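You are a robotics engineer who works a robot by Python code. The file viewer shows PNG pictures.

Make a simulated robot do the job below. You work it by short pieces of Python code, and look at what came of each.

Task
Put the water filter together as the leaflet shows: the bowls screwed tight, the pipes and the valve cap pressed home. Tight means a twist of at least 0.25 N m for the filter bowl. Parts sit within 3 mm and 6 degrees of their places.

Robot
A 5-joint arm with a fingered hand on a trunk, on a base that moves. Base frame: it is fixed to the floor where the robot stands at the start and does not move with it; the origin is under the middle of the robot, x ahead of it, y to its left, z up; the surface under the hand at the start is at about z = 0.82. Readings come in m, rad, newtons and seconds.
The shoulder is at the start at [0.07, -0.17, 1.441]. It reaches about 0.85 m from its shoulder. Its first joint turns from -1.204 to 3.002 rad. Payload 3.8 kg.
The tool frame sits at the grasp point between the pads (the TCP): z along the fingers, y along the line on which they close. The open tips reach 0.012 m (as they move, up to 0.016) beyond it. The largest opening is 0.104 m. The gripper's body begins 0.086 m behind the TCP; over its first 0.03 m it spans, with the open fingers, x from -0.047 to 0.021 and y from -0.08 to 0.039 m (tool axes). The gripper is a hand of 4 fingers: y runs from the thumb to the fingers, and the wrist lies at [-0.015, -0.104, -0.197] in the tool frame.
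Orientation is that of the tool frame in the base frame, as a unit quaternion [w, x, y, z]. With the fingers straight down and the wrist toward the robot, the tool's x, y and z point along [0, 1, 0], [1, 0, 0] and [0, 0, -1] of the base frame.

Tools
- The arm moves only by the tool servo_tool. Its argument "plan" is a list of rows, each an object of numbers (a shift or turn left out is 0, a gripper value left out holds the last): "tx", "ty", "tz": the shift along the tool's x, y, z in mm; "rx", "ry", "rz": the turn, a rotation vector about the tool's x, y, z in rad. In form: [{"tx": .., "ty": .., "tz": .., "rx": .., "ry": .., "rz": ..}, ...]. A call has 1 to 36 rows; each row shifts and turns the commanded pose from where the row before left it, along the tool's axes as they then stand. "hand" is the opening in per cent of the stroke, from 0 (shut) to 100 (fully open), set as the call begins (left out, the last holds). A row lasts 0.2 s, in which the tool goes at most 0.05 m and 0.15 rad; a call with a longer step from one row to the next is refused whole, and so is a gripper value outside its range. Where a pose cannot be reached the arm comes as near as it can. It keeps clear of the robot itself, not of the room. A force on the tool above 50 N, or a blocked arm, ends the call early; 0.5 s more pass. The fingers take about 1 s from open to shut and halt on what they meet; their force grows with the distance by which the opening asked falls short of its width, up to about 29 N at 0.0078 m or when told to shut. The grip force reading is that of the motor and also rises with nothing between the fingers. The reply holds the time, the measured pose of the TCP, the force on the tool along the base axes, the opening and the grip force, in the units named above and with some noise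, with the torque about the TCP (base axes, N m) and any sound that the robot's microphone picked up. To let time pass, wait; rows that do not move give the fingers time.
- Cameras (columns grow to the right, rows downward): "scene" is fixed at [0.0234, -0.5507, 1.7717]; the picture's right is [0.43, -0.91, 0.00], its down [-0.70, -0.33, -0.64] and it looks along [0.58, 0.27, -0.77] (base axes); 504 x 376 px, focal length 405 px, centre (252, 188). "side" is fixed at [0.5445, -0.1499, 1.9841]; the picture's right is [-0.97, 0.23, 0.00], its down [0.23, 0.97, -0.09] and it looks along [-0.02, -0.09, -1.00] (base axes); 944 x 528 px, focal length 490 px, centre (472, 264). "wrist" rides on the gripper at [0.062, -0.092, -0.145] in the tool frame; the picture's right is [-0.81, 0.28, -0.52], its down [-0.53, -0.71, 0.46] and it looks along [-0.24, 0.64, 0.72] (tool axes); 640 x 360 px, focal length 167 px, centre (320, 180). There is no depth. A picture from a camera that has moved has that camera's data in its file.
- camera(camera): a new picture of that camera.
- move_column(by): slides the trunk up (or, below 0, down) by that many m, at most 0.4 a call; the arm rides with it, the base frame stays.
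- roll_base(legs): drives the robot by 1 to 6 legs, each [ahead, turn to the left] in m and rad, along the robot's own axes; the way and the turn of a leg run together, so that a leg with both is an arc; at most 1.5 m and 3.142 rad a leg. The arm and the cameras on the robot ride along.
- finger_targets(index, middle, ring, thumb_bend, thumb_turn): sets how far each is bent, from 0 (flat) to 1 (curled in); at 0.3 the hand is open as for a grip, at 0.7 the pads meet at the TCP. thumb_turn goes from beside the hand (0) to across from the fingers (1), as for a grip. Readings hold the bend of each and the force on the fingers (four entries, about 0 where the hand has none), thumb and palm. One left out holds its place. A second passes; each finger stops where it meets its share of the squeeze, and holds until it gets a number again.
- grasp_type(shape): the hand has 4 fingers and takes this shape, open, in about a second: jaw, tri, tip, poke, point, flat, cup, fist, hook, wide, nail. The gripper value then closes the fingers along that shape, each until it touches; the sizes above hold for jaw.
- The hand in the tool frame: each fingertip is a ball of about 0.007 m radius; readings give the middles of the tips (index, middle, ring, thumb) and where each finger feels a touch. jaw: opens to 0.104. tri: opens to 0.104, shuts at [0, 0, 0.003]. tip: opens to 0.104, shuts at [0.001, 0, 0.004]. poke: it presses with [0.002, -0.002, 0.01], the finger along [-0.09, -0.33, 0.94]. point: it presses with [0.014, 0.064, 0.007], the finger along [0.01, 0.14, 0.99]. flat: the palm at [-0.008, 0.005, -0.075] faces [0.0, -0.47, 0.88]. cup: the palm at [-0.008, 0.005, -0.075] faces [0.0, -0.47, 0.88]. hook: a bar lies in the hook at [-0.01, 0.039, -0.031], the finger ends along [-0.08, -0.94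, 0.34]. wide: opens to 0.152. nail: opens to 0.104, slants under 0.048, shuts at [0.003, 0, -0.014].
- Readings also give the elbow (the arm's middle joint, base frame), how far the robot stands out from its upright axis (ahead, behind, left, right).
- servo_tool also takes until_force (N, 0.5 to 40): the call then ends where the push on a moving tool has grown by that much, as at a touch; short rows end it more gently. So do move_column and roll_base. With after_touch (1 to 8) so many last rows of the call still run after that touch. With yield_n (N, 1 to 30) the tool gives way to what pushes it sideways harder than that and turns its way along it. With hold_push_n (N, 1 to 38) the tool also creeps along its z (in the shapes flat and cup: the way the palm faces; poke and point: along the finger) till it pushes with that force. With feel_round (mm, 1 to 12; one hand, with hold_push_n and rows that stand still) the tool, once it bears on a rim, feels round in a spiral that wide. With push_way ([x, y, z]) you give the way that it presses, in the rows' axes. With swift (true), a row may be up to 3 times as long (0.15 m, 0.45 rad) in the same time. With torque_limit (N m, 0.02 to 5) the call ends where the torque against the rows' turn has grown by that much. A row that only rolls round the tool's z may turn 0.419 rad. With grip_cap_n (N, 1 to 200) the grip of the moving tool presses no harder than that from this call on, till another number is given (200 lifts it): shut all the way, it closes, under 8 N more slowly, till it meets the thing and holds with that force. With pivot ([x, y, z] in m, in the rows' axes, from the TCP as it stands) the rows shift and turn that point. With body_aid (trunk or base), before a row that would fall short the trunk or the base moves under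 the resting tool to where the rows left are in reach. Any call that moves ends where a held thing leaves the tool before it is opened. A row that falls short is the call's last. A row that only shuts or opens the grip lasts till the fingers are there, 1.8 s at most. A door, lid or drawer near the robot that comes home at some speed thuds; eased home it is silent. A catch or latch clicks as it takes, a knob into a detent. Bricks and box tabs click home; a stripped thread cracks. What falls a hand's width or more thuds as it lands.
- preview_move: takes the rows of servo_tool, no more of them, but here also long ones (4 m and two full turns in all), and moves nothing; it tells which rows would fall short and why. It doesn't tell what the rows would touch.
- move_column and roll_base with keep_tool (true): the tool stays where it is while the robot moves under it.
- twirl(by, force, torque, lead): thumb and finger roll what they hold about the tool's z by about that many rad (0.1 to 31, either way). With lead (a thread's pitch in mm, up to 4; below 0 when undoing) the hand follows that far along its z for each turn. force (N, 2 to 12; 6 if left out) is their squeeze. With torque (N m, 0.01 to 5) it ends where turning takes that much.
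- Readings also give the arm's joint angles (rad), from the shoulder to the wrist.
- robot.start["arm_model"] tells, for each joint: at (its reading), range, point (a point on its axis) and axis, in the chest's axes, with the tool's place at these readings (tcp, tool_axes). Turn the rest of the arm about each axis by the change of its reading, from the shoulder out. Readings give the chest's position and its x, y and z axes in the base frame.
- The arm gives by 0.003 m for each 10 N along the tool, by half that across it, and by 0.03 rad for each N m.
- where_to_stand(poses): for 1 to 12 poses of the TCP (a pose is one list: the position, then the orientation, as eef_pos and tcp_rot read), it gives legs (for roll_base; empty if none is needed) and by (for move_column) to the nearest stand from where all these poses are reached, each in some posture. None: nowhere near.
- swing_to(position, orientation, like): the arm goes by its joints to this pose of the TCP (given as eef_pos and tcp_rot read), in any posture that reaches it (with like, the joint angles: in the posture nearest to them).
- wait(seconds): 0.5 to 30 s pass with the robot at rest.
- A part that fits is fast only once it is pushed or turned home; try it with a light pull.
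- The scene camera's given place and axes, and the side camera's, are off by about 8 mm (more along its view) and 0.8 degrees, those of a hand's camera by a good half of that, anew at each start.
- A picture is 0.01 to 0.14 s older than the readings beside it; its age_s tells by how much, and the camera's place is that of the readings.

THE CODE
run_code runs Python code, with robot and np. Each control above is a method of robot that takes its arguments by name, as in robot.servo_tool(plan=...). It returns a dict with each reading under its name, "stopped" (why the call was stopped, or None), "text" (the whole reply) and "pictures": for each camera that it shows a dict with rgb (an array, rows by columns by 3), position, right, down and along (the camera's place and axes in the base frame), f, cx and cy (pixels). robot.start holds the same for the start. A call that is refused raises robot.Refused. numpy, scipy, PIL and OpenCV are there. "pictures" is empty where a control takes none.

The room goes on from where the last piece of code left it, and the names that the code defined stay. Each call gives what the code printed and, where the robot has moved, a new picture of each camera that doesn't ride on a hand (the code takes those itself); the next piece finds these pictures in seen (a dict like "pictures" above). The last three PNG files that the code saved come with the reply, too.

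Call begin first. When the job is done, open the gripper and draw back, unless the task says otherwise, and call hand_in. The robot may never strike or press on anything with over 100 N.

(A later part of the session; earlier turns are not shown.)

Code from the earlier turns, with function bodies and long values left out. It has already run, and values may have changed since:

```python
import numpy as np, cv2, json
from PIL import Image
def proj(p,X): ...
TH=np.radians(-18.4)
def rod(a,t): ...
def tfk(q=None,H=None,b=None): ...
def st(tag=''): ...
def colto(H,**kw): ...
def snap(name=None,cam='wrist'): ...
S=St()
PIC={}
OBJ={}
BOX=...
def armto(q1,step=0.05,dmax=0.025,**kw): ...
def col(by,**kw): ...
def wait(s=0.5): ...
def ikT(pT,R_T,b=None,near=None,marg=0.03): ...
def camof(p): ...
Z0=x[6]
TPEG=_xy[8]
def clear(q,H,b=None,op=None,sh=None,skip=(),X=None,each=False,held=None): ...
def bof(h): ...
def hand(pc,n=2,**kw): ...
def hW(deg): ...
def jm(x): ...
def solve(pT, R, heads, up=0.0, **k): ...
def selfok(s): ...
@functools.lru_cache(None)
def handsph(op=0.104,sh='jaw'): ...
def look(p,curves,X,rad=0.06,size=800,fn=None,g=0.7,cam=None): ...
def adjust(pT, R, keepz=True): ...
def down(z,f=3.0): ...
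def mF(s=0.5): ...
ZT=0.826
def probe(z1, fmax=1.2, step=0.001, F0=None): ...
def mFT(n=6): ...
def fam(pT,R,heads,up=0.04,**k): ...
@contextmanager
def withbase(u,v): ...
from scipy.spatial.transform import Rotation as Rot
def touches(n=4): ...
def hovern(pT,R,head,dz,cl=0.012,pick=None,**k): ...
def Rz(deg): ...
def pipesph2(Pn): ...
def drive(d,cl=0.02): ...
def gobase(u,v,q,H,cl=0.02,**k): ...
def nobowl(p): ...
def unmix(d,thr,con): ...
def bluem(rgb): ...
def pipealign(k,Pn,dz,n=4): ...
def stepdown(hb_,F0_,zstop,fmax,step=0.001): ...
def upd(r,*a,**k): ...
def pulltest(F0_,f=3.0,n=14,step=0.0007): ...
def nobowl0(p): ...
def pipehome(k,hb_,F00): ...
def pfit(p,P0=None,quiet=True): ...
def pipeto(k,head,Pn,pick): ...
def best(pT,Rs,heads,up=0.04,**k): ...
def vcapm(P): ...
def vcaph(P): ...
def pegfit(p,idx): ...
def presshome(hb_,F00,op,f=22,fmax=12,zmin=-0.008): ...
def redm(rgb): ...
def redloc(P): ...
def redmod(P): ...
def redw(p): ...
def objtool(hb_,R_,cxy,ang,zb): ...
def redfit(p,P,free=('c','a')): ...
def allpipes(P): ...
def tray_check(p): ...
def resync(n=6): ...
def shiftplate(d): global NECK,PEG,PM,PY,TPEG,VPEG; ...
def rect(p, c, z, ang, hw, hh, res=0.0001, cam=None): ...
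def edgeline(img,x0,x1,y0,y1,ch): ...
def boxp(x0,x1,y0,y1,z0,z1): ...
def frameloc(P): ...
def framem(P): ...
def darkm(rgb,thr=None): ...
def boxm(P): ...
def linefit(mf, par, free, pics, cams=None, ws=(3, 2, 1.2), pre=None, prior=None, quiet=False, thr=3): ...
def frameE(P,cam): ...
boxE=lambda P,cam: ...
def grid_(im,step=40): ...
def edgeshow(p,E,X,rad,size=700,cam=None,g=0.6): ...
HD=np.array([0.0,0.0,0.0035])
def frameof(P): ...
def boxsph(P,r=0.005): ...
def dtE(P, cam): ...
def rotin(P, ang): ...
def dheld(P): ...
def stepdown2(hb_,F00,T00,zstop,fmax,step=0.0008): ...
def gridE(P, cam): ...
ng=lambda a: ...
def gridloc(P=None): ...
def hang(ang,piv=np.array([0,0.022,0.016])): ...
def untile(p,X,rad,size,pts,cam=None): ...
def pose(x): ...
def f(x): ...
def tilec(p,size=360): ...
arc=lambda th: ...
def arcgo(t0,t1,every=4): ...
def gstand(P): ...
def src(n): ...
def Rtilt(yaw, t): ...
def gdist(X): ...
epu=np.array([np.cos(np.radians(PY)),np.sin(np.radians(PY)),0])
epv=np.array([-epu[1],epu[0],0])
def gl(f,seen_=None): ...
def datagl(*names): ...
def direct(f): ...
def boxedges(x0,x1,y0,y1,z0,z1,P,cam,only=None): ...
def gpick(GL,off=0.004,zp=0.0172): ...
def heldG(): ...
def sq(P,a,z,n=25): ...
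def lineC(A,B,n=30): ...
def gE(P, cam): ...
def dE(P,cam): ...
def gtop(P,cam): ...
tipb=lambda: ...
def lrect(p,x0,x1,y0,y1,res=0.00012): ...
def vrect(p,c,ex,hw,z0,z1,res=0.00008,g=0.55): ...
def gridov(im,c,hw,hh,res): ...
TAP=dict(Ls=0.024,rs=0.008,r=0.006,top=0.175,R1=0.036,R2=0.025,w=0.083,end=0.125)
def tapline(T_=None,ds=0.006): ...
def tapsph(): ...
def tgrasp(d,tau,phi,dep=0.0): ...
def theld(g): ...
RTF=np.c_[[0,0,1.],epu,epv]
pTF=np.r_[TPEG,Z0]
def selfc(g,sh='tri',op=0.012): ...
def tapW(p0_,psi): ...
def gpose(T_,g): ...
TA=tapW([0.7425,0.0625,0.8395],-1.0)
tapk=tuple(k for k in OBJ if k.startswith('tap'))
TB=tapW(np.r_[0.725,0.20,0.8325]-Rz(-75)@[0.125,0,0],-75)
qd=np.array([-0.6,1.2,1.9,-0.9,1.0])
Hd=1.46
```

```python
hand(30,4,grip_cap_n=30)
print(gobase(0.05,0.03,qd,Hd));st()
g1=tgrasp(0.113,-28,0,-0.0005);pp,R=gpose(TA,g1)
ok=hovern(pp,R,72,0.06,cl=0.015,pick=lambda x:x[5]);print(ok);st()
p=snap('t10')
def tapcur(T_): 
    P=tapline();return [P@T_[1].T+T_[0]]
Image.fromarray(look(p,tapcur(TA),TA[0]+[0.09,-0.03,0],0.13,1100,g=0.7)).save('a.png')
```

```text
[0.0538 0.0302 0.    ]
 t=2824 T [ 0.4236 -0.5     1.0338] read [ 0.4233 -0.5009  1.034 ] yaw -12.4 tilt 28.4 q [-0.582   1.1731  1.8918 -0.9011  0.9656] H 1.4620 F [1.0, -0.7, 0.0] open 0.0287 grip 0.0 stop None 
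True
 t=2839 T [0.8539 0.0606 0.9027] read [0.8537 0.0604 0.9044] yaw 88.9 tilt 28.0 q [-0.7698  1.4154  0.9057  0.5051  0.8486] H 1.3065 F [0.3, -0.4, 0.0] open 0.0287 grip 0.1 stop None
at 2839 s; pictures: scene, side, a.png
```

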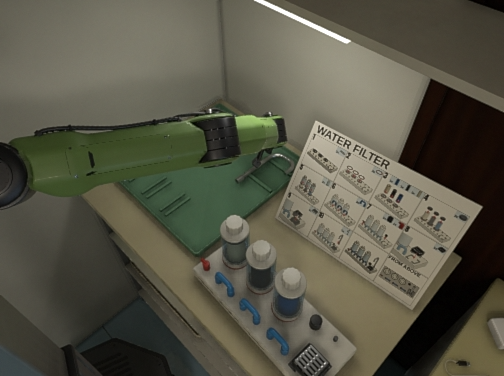

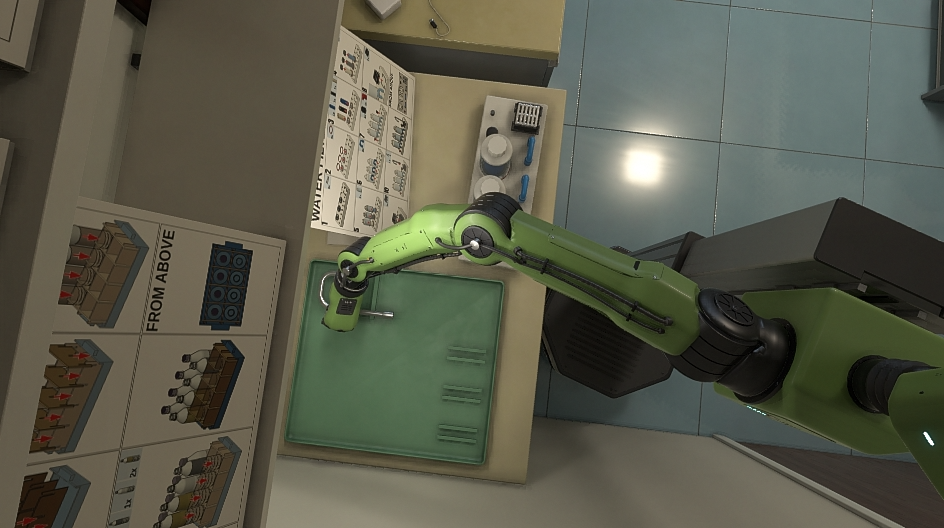

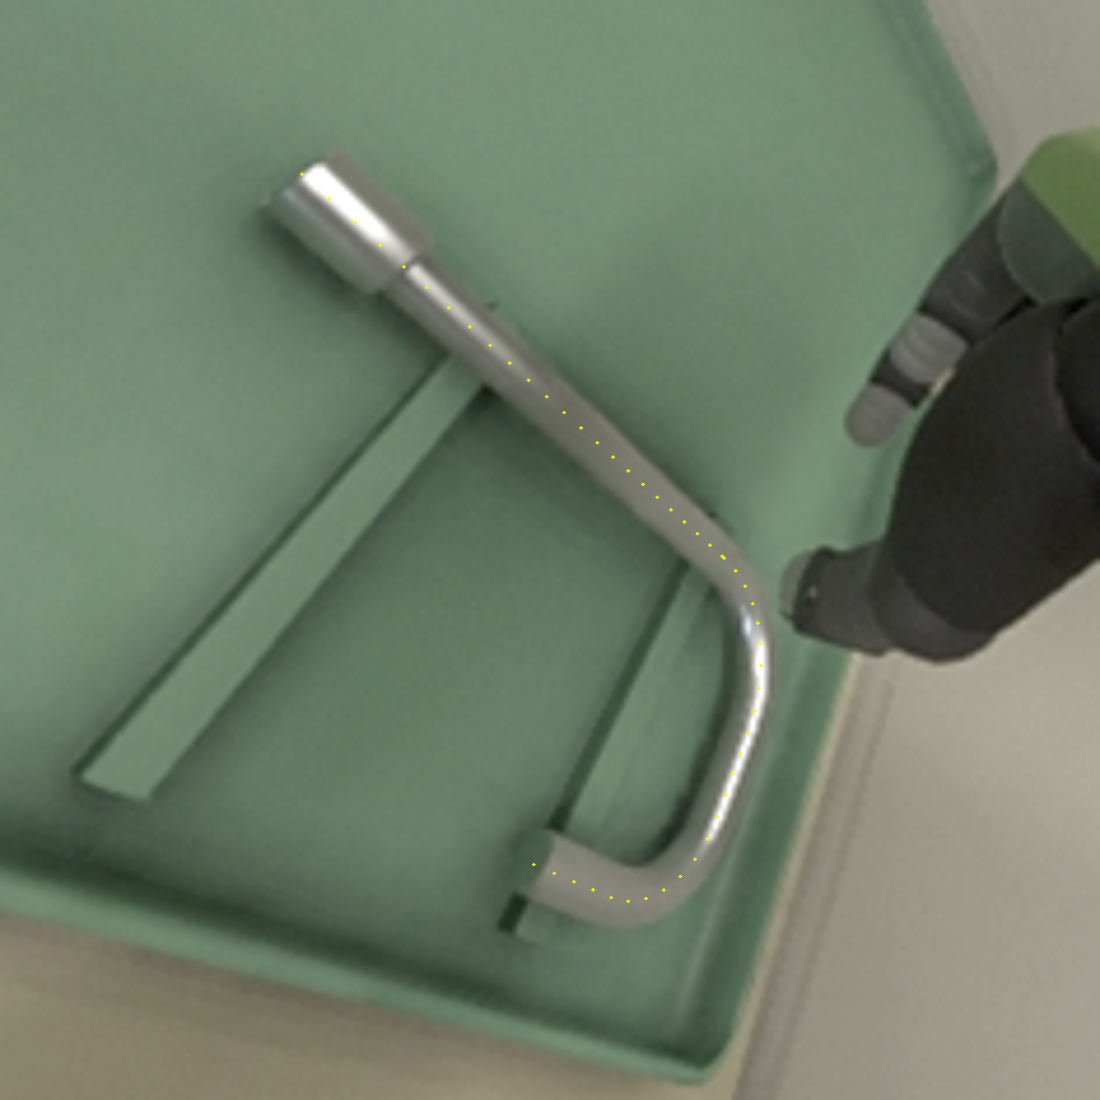

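```python
def silh(A_,B_,r,cam):
    d=B_-A_;d/=np.linalg.norm(d);L=[]
    w=cam['position']-A_;w-=d*(w@d);D=np.linalg.norm(w);w/=D;n=np.cross(d,w);c=r/D;s_=np.sqrt(1-c*c)
    for sg in (1,-1):
        o=r*(c*w+sg*s_*n);a,b,m=proj(cam,[A_+o,B_+o,A_]);nn=np.array([(b-a)[1],-(b-a)[0]]);L.append((A_+o,B_+o,-1 if nn@(a-m)>0 else 1))
    return L
def tapR(P): return Rot.from_rotvec(P['rv']).as_matrix()@P['R0']
def tapE(P,cam,pol=True,parts='all'):
    R=tapR(P);W_=lambda x:P['p']+R@np.array(x,float);top,R1,R2,w=P['top'],P['R1'],P['R2'],P['w']
    seg=[([0.001,0,0],[P['Ls']-0.001,0,0],P['rs'])]
    for a0_,a1_ in ((P['Ls']+0.004,0.06),(0.06,0.095),(0.095,top-R1)): seg.append(([a0_,0,0],[a1_,0,0],P['r']))
    b1=lambda t:[top-R1+R1*np.sin(t),-(R1-R1*np.cos(t)),0];b2=lambda t:[top-R2+R2*np.cos(t),-(w-R2+R2*np.sin(t)),0]
    for t in np.arange(4)*np.pi/8: seg.append((b1(t),b1(t+np.pi/8),P['r']))
    seg.append(([top,-R1,0],[top,-(w-R2),0],P['r']))
    for t in np.arange(3)*np.pi/6: seg.append((b2(t),b2(t+np.pi/6),P['r']))
    seg.append(([top-R2,-w,0],[P['end']+0.002,-w,0],P['r']))
    L=[]
    for A_,B_,r in seg: L+=silh(W_(A_),W_(B_),r,cam)
    # outline of the socket's mouth
    cl=R.T@(cam['position']-P['p']);th=np.arctan2(cl[2],cl[1])+(np.pi if cl[0]<0 else 0)
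    for t in (-0.9,-0.3,0.3):
        E=[W_([0,P['rs']*np.cos(th+t+k),P['rs']*np.sin(th+t+k)]) for k in (0,0.6)];a,b,m=proj(cam,[E[0],E[1],W_([0.012,0,0])]);nn=np.array([(b-a)[1],-(b-a)[0]])
        L.append((E[0],E[1],(-1 if nn@(a-m)>0 else 1) if cl[0]>0 else 0))
    return L if pol else [(a,b,0) for a,b,c in L]
def tapshow(p,P,rad=0.11,size=900,c=(0.08,-0.03,0),g=0.7):
    cur=[lineC(e[0],e[1],5) for e in tapE(P,camof(p))];return look(p,[np.vstack(cur)],P['p']+tapR(P)@np.array(c),rad,size,g=g)
TPa=dict(TAP,p=TA[0].copy(),R0=TA[1].copy(),rv=np.zeros(3))
col(-0.025);snap('t11')
o=linefit(tapE,TPa,['p','rv','r','rs','top','R1','R2','w'],[PIC[k] for k in ('t10','t11','s2','g4')],pre=ng,ws=(3,2,1.5,1.2),prior={'rv':0.02})
Image.fromarray(np.hstack([tapshow(PIC['t11'],o,0.14),tapshow(PIC['s2'],o,0.12)])).save('a.png')
o1=linefit(tapE,o,['p','rv'],[PIC[k] for k in ('t10','t11')],pre=ng,ws=(2,1.5,1.2),prior={'rv':0.02})
```

```text
linefit n 383 med 0.40 {'p': [0.7428, 0.0618, 0.8415], 'rv': [-0.0269, 0.0109, -0.0055], 'r': 0.0061, 'rs': 0.0079, 'top': 0.1719, 'R1': 0.0327, 'R2': 0.0256, 'w': 0.0815}
linefit n 270 med 0.30 {'p': [0.7429, 0.0636, 0.8389], 'rv': [-0.036, -0.0048, -0.0197]}
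at 2840 s; pictures: scene, side, a.png
```

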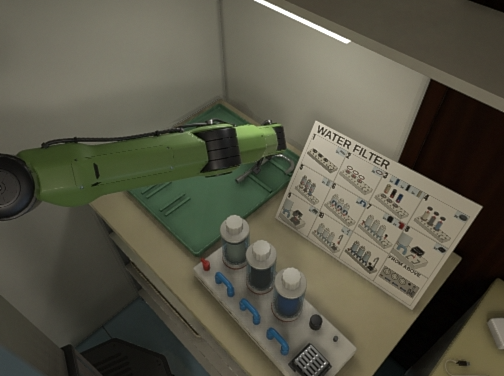

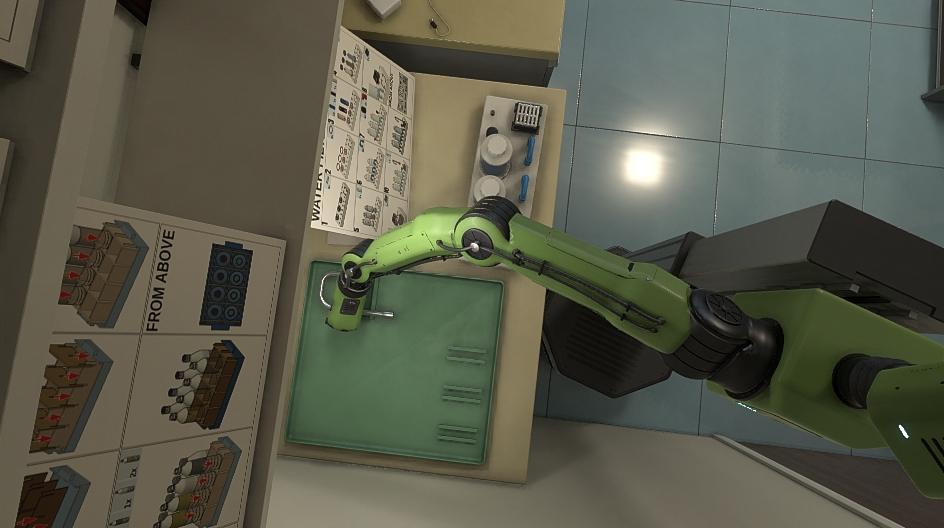

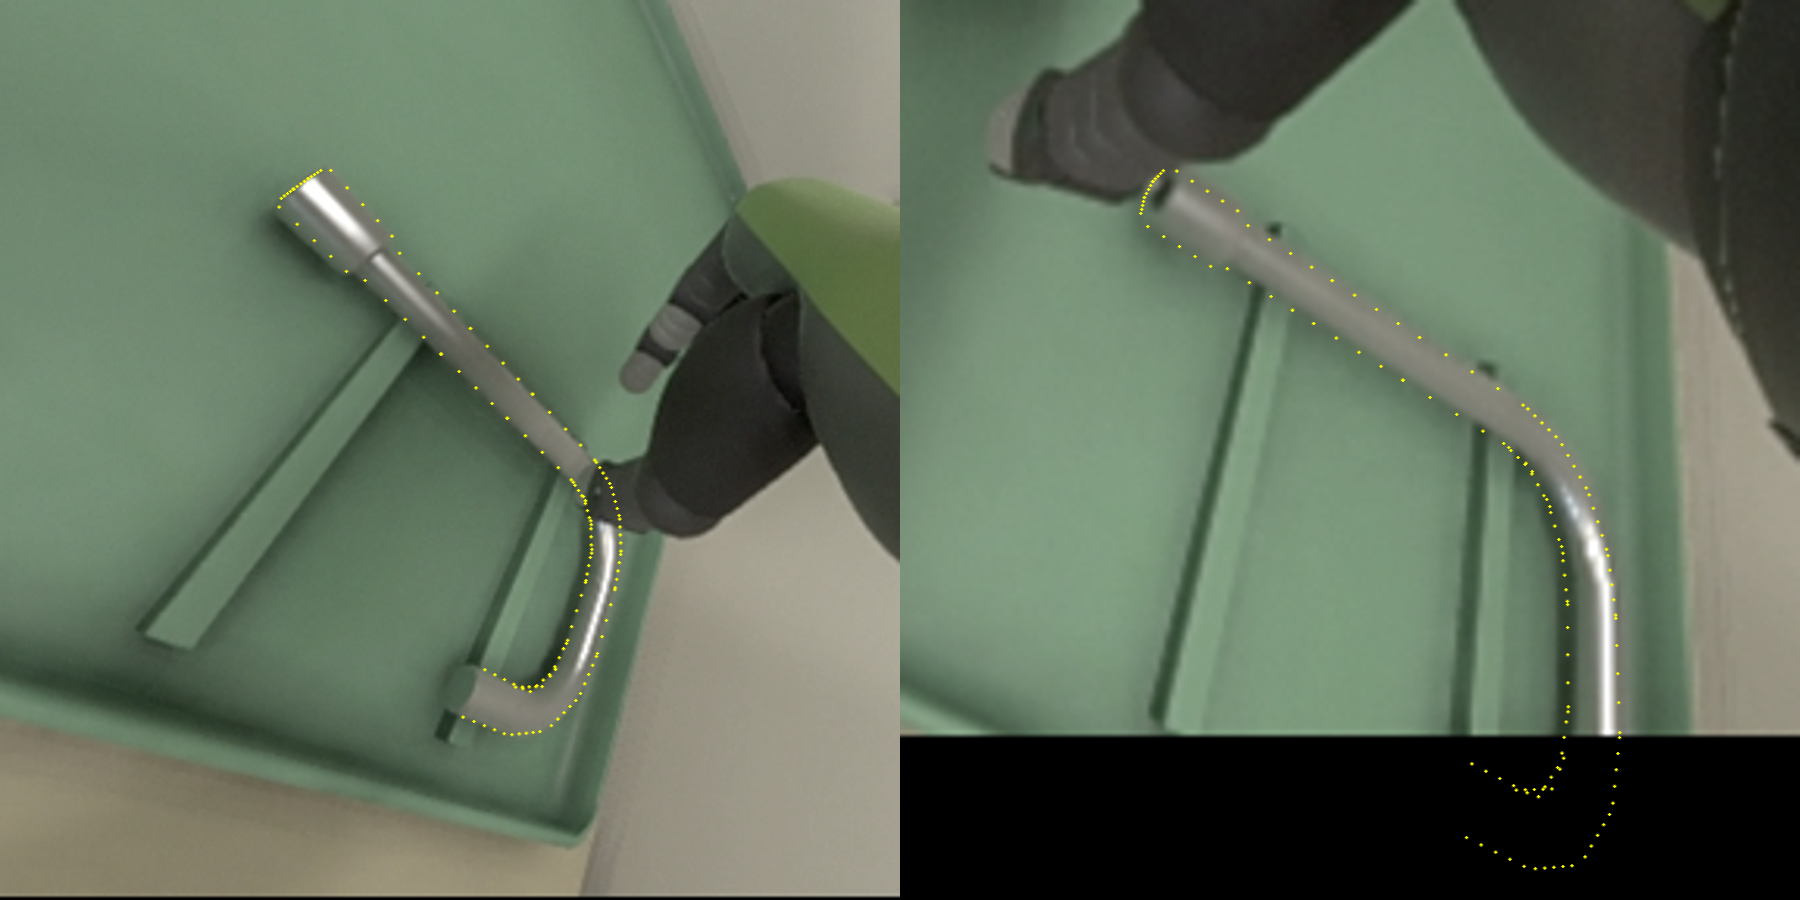

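```python
TAP.update(r=0.0061,rs=0.008,top=0.173,R1=0.034,R2=0.0255,w=0.082,end=0.124)
TA=tapW([0.7428,0.0624,0.840],-1.5)
g1=tgrasp(0.112,-28,0,-0.0005);pp,R=gpose(TA,g1)
adjust(pp+[0,0,0.035],R);down(pp[2],2.5);Fb=mF(1.0);st();Fb0,Tb0=mFT()
hand(0,10,grip_cap_n=3);st();print(mF()-Fb)
hand(0,5,grip_cap_n=10);st();print(mF()-Fb);print(touches());print(S.r['fingertips'])
p=snap('t12');Image.fromarray(tapshow(p,dict(o,p=TA[0],R0=TA[1],rv=np.zeros(3)),0.16,1000)).save('a.png')
```

```text
t=2845 T [0.853  0.0598 0.8437] read [0.8527 0.0603 0.8456] yaw 88.6 tilt 28.0 q [-0.7694  1.4113  0.9095  0.4976  0.8483] H 1.2495 F [-0.1, -0.4, -0.1] open 0.0287 grip 0.1 stop None ['mean force: [-0.26, -0.18, -0.01]']
 t=2851 T [0.853  0.0598 0.8437] read [0.8525 0.061  0.8449] yaw 88.6 tilt 28.0 q [-0.7694  1.4113  0.9095  0.4976  0.8483] H 1.2495 F [-0.9, -1.2, 0.7] open 0.0048 grip 2.8 stop None ['mean force: [0.05, -0.02, 0.67]', 'touch: [[0.0005, 0.0039, 0.0048], -, -, [-0.0004, -0.0072, 0.0032]]', "joints allow a turn about the tool's z of: [0.0, 0.0]"]
[0.443  0.5057 0.63  ]
 t=2853 T [0.8529 0.0598 0.8437] read [0.8529 0.0611 0.8449] yaw 88.6 tilt 28.0 q [-0.7694  1.4113  0.9095  0.4976  0.8483] H 1.2495 F [0.5, 0.1, 3.1] open 0.003 grip 9.8 stop None ['mean force: [-0.17, -0.34, 1.71]', 'touch: [[0.0013, 0.0038, 0.0041], -, -, [0.0007, -0.0076, 0.004]]', "joints allow a turn about the tool's z of: [0.0, 0.0]"]
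[0.6643 0.3791 2.82  ]
[array([0.0019, 0.0039, 0.0049]), None, None, array([ 0.0013, -0.0078,  0.0039])]
[[0.0023, 0.0082, 0.0048], [-0.0082, -0.0024, -0.0574], [-0.0259, -0.0036, -0.0654], [0.0003, -0.0128, 0.0031]]
at 2857 s; pictures: scene, side, a.png
```

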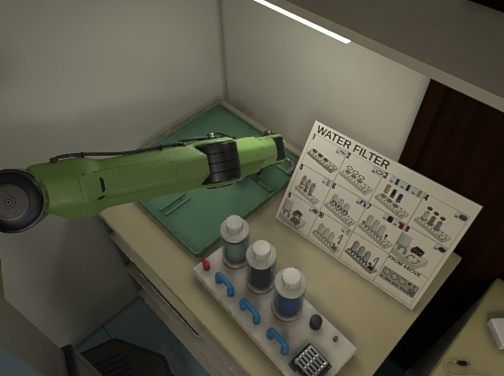

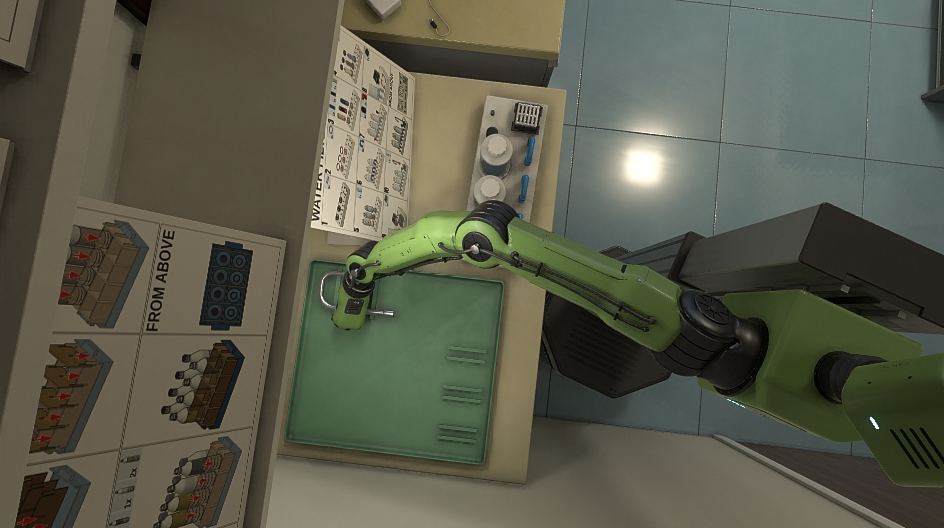

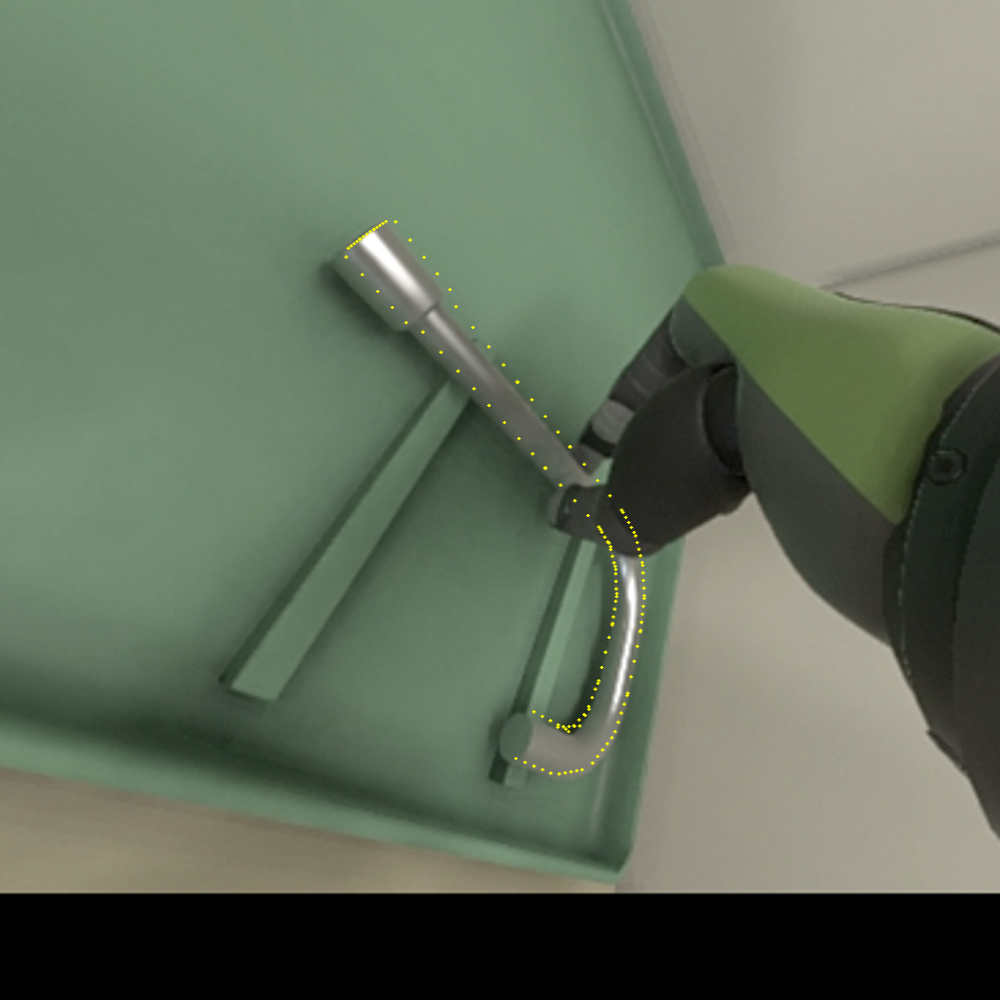

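```python
col(0.004);print(mF(1.0)-Fb);col(0.011);F1,T1=mFT(8);print('F',(F1-Fb0).round(2),'T',(T1-Tb0).round(3));st();print(touches())
p=snap('t13');pT,Rt=tfk();P_=dict(TAP,p=TA[0]+[0,-0.002,0.015],R0=TA[1],rv=np.zeros(3))
o13=linefit(tapE,P_,['p','rv'],[p],pre=ng,ws=(3,2,1.5,1.2),prior={'rv':0.05,'p':0.003})
Image.fromarray(tapshow(p,o13,0.16,1000)).save('a.png')
```

```text
[ 0.2152  0.2402 -0.53  ]
F [-0.06 -0.11 -0.86] T [ 0.012  0.011 -0.008]
 t=2864 T [0.8528 0.06   0.859 ] read [0.8527 0.0601 0.8591] yaw 88.7 tilt 28.0 q [-0.7689  1.4114  0.9085  0.5005  0.8471] H 1.2645 F [-0.3, -0.3, -0.1] open 0.0015 grip 10.2 stop None ['mean force: [0.19, -0.37, -0.99]', 'touch: [[0.0029, 0.005, 0.0049], -, -, [0.0015, -0.0081, 0.0053]]']
[array([0.0019, 0.0043, 0.0049]), None, None, array([ 0.0019, -0.0078,  0.0052])]
linefit n 128 med 0.34 {'p': [0.7417, 0.0607, 0.8595], 'rv': [-0.063, 0.0646, 0.0032]}
at 2868 s; pictures: scene, side, a.png
```

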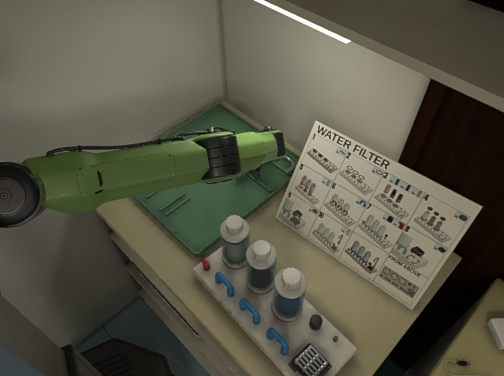

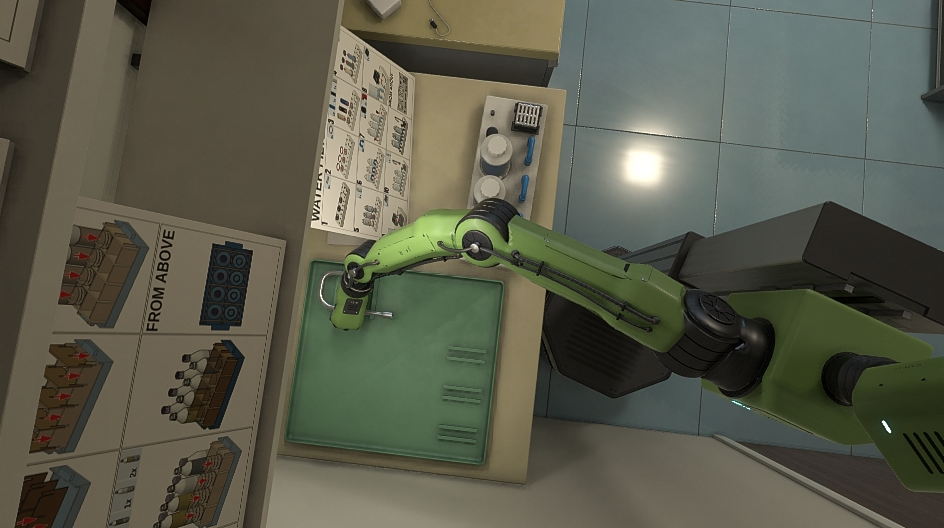

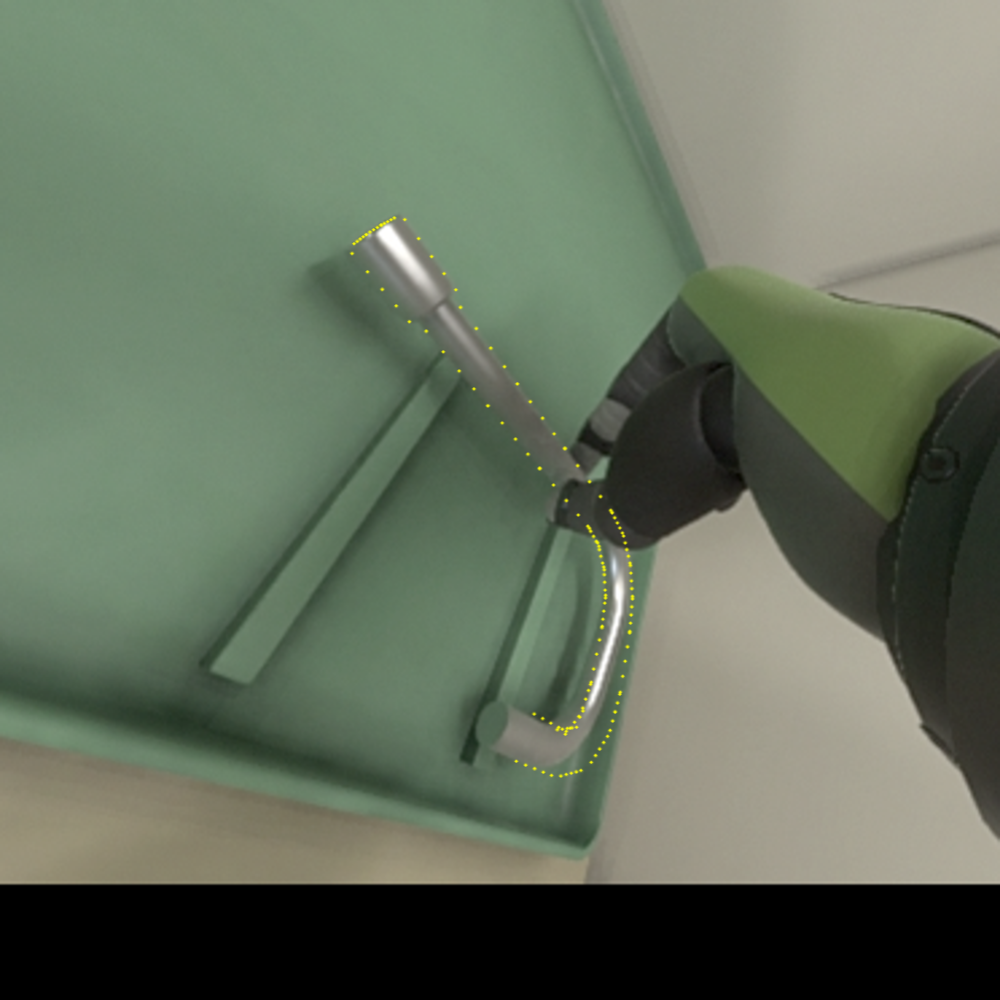

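```python
def tapfit(p,P_,pre=ng,pol=True,pr=0.003,ws=(6,4,3,2,1.5,1.2),quiet=False):
    return linefit((lambda P,c:tapE(P,c,pol)),P_,['p','rv'],[p] if isinstance(p,dict) else p,pre=pre,ws=ws,prior={'rv':0.1,'p':pr},quiet=quiet)
P_=dict(TAP,p=TA[0]+[0,-0.002,0.017],R0=TA[1],rv=np.array([0.06,0.03,0]))
o13=tapfit(PIC['t13'],P_);wait(3);p=snap('t14');o14=tapfit(p,P_);st();print(S.r['fingertips'])
o12=tapfit(PIC['t12'],dict(P_,p=TA[0]+[0,-0.002,0],rv=np.zeros(3)))
Image.fromarray(np.hstack([tapshow(PIC['t13'],o13,0.16,900),tapshow(p,o14,0.16,900)])).save('a.png')
```

```text
linefit n 145 med 0.28 {'p': [0.7419, 0.0631, 0.8561], 'rv': [0.0512, 0.031, -0.016]}
linefit n 149 med 0.36 {'p': [0.7417, 0.0609, 0.8569], 'rv': [0.0342, 0.0343, 0.0044]}
 t=2871 T [0.8522 0.0601 0.8588] read [0.8519 0.0609 0.858 ] yaw 88.8 tilt 28.0 q [-0.7689  1.4112  0.9094  0.5002  0.8465] H 1.2645 F [0.3, -1.0, -1.0] open 0.0016 grip 10.2 stop None ['mean force: [-0.05, -0.11, -0.7]', 'touch: [[0.0024, 0.0037, 0.0046], -, -, [0.0023, -0.0076, 0.0055]]']
[[0.0023, 0.0082, 0.0048], [-0.0082, -0.0024, -0.0574], [-0.0259, -0.0036, -0.0654], [0.0011, -0.0135, 0.0042]]
linefit n 121 med 0.34 {'p': [0.7426, 0.0663, 0.8329], 'rv': [-0.0389, -0.0354, -0.0359]}
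at 2871 s; pictures: scene, side, a.png
```

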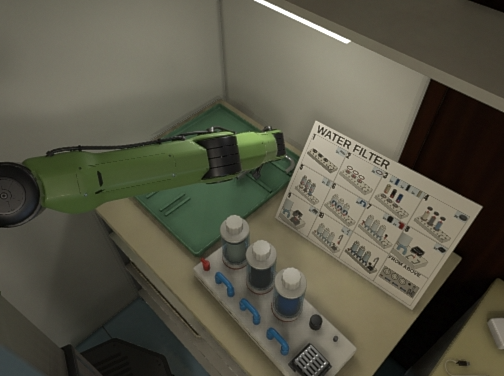

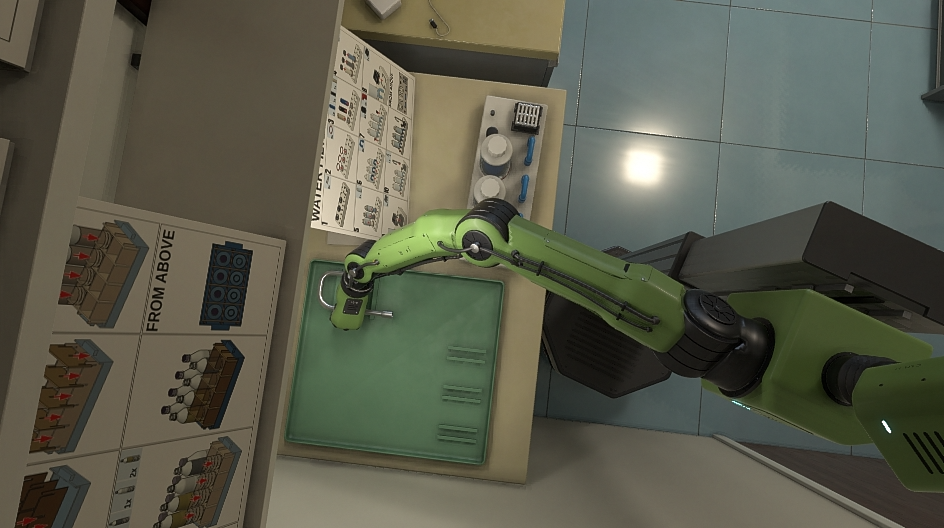

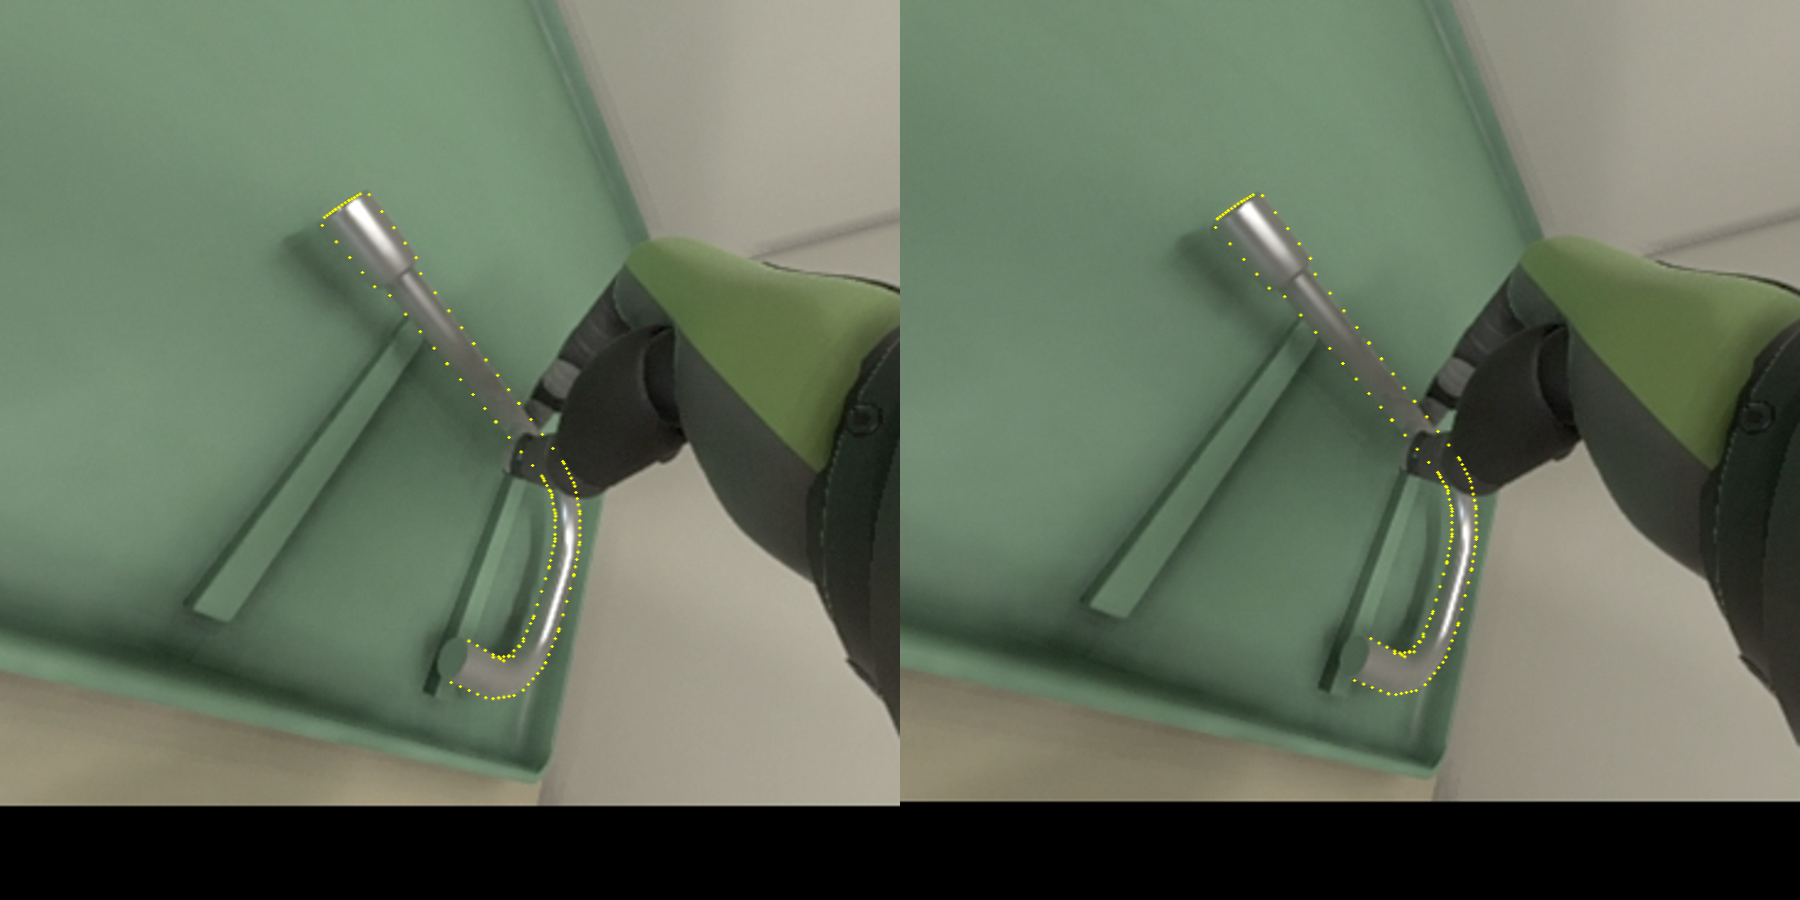

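```python
pT,Rt=tfk();gh=(tapR(o14).T@(pT-o14['p']),tapR(o14).T@Rt);print(gh[0],g1[0])
S.held=theld(gh);TAPOBJ={k:OBJ.pop(k) for k in tapk}
TB=tapW(np.r_[0.725,0.20,0.8325]-Rz(-75)@[0.125,0,0],-75)
# level the tap for the set-down
pp,R=gpose(TB,g1);L=ikT(pp+[0,0,0.04],R);print([x.round(2) for x in L]);x1=max(L,key=lambda x:x[5])
col(0.03);x0=np.r_[S.q,S.H]
for t in np.linspace(0,1,9):
    q=x0[:5]+(x1[:5]-x0[:5])*t;Hb=S.H+0.89-tfk(q,S.H)[0][2];p_,R_=tfk(q,Hb);print(round(t,2),round(Hb,3),p_.round(3),(R_@gh[1].T)[2].round(2),clear(q,Hb))
```

```text
[0.1104 0.0018 0.0057] [0.1101 0.     0.0035]
[array([ 0.1 ,  0.79,  1.56, -1.59,  0.73,  1.29])]
0.0 1.296 [0.852 0.06  0.89 ] [-0.04  0.03  1.  ] (0.0313, 'rimR')
0.12 1.308 [0.866 0.071 0.89 ] [0.05 0.08 1.  ] (0.0326, 'rimR')
0.25 1.318 [0.871 0.084 0.89 ] [0.09 0.13 0.99] (0.036, 'rimR')
0.38 1.326 [0.868 0.099 0.89 ] [0.11 0.17 0.98] (0.036, 'rail7')
0.5 1.331 [0.855 0.117 0.89 ] [0.1  0.2  0.98] (0.0325, 'rail6')
0.62 1.332 [0.834 0.137 0.89 ] [0.07 0.2  0.98] (0.0296, 'rail6')
0.75 1.328 [0.803 0.161 0.89 ] [0.04 0.17 0.99] (0.0361, 'rail6')
0.88 1.317 [0.766 0.187 0.89 ] [-0.    0.11  0.99] (0.0433, 'floor')
1.0 1.3 [0.721 0.214 0.89 ] [-0.04  0.03  1.  ] (0.0483, 'floor')
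at 2872 s; pictures: scene, side
```

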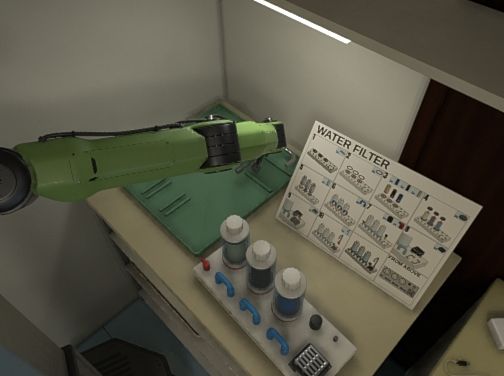

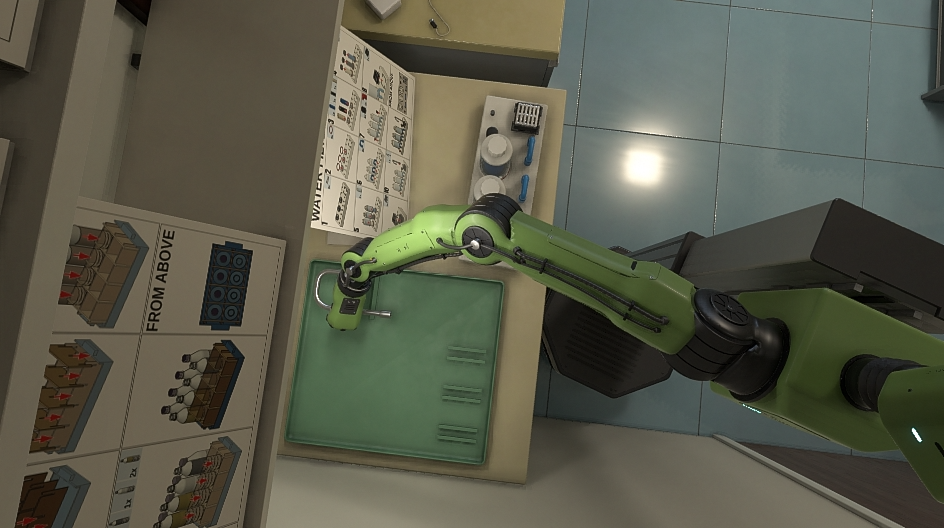

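```python
colto(1.335);print(armto(x1[:5],step=0.04,dmax=0.008));st()
colto(x1[5]-0.015);st()
p=snap('t15');pT,Rt=tfk();Rw=Rt@gh[1].T;P_=dict(TAP,p=pT-Rw@gh[0],R0=Rw,rv=np.zeros(3));o15=tapfit(p,P_)
X=tapline()@tapR(o15).T+o15['p'];print((X[[0,19,33,-1],2]-ZT).round(4))
Image.fromarray(tapshow(p,o15,0.16,900)).save('a.png')
```

```text
True
 t=2886 T [0.7214 0.2148 0.9247] read [0.7219 0.2152 0.9237] yaw 15.0 tilt 28.0 q [ 0.1061  0.7861  1.5561 -1.5906  0.7316] H 1.3350 F [0.5, -0.1, -1.2] open 0.0032 grip 9.7 stop None ['touch: [[0.0005, 0.0037, 0.005], -, -, [0.0011, -0.0074, 0.004]]', "joints allow a turn about the tool's z of: [0.0, 0.0]"]
 t=2887 T [0.7214 0.2149 0.8609] read [0.7219 0.216  0.8606] yaw 15.0 tilt 28.0 q [ 0.1067  0.786   1.5556 -1.5904  0.7313] H 1.2711 F [-0.2, 0.0, -1.2] open 0.0032 grip 10.0 stop None ['touch: [[0.0007, 0.0045, 0.0044], -, -, [0.0005, -0.0077, 0.0042]]']
linefit n 130 med 0.43 {'p': [0.7127, 0.3231, 0.8384], 'rv': [-0.1414, 0.0449, -0.1585]}
[0.0124 0.0233 0.0301 0.0273]
at 2887 s; pictures: scene, side, a.png
```

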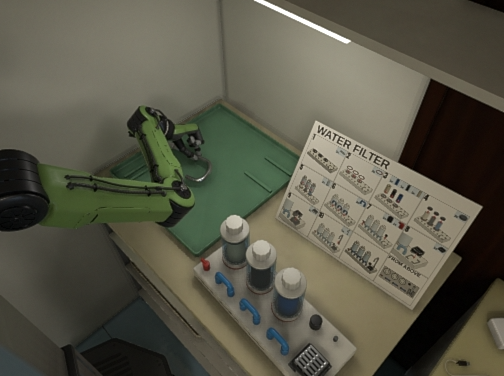

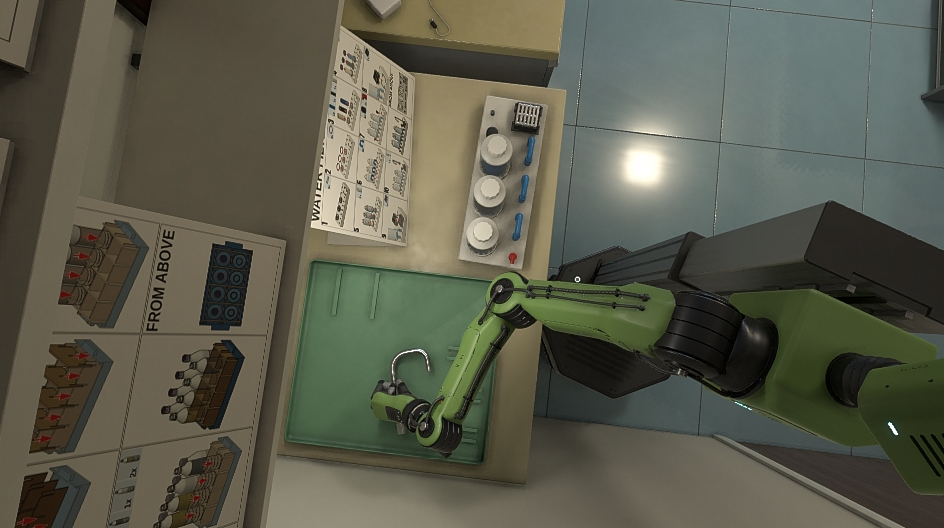

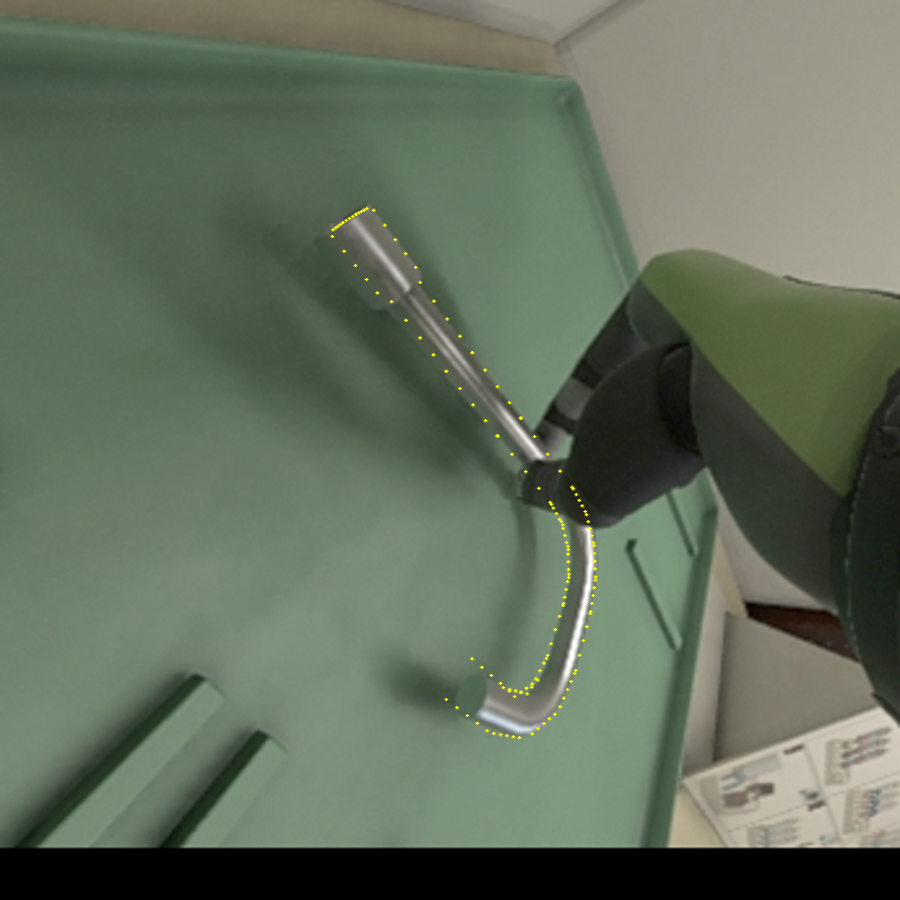

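```python
Fb=mF(1.0);down(ZT+0.007+0.003+0.007,2.0)
print(probe(ZT+0.0085,1.5,0.001,Fb));st();print(tipb()[2]-ZT)
hand(0,3,grip_cap_n=3);hand(24,6);st();print(mF()-Fb)
S.held=None;snap('t16');col(0.03);snap('t17');col(0.03);p=snap('t18');ps=snap('sB','side')
Image.fromarray(np.hstack([look(PIC[k],tapcur(TB),TB[0]+TB[1]@[0.09,-0.03,0],0.15,900,g=0.7) for k in ('t17','t18')])).save('a.png')
```

```text
contact at 0.8390 [-0.3  0.   3.6]
(False, array([-0.2577,  0.0144,  3.585 ]))
 t=2895 T [0.7212 0.2154 0.839 ] read [0.7202 0.2161 0.8404] yaw 15.0 tilt 27.9 q [ 0.1087  0.7849  1.5543 -1.5906  0.73  ] H 1.2493 F [1.0, 0.1, 3.5] open 0.0029 grip 10.1 stop None ['mean force: [-0.13, 0.14, 3.12]', 'touch: [[0.0028, 0.0054, 0.0067], -, -, [0.0018, -0.0082, 0.0045]]']
0.002904069141053345
 t=2899 T [0.7212 0.2154 0.839 ] read [0.7221 0.2159 0.8382] yaw 15.0 tilt 27.9 q [ 0.1087  0.7849  1.5543 -1.5906  0.73  ] H 1.2493 F [0.4, -0.5, -0.1] open 0.0251 grip 0.0 stop None ['mean force: [0.01, 0.02, 1.04]', 'touch: [[0.0023, 0.0222, 0.0135], -, -, -]', "joints allow a turn about the tool's z of: [0.0, 0.0]"]
[0.1297 0.0221 1.32  ]
at 2901 s; pictures: scene, side, a.png
```

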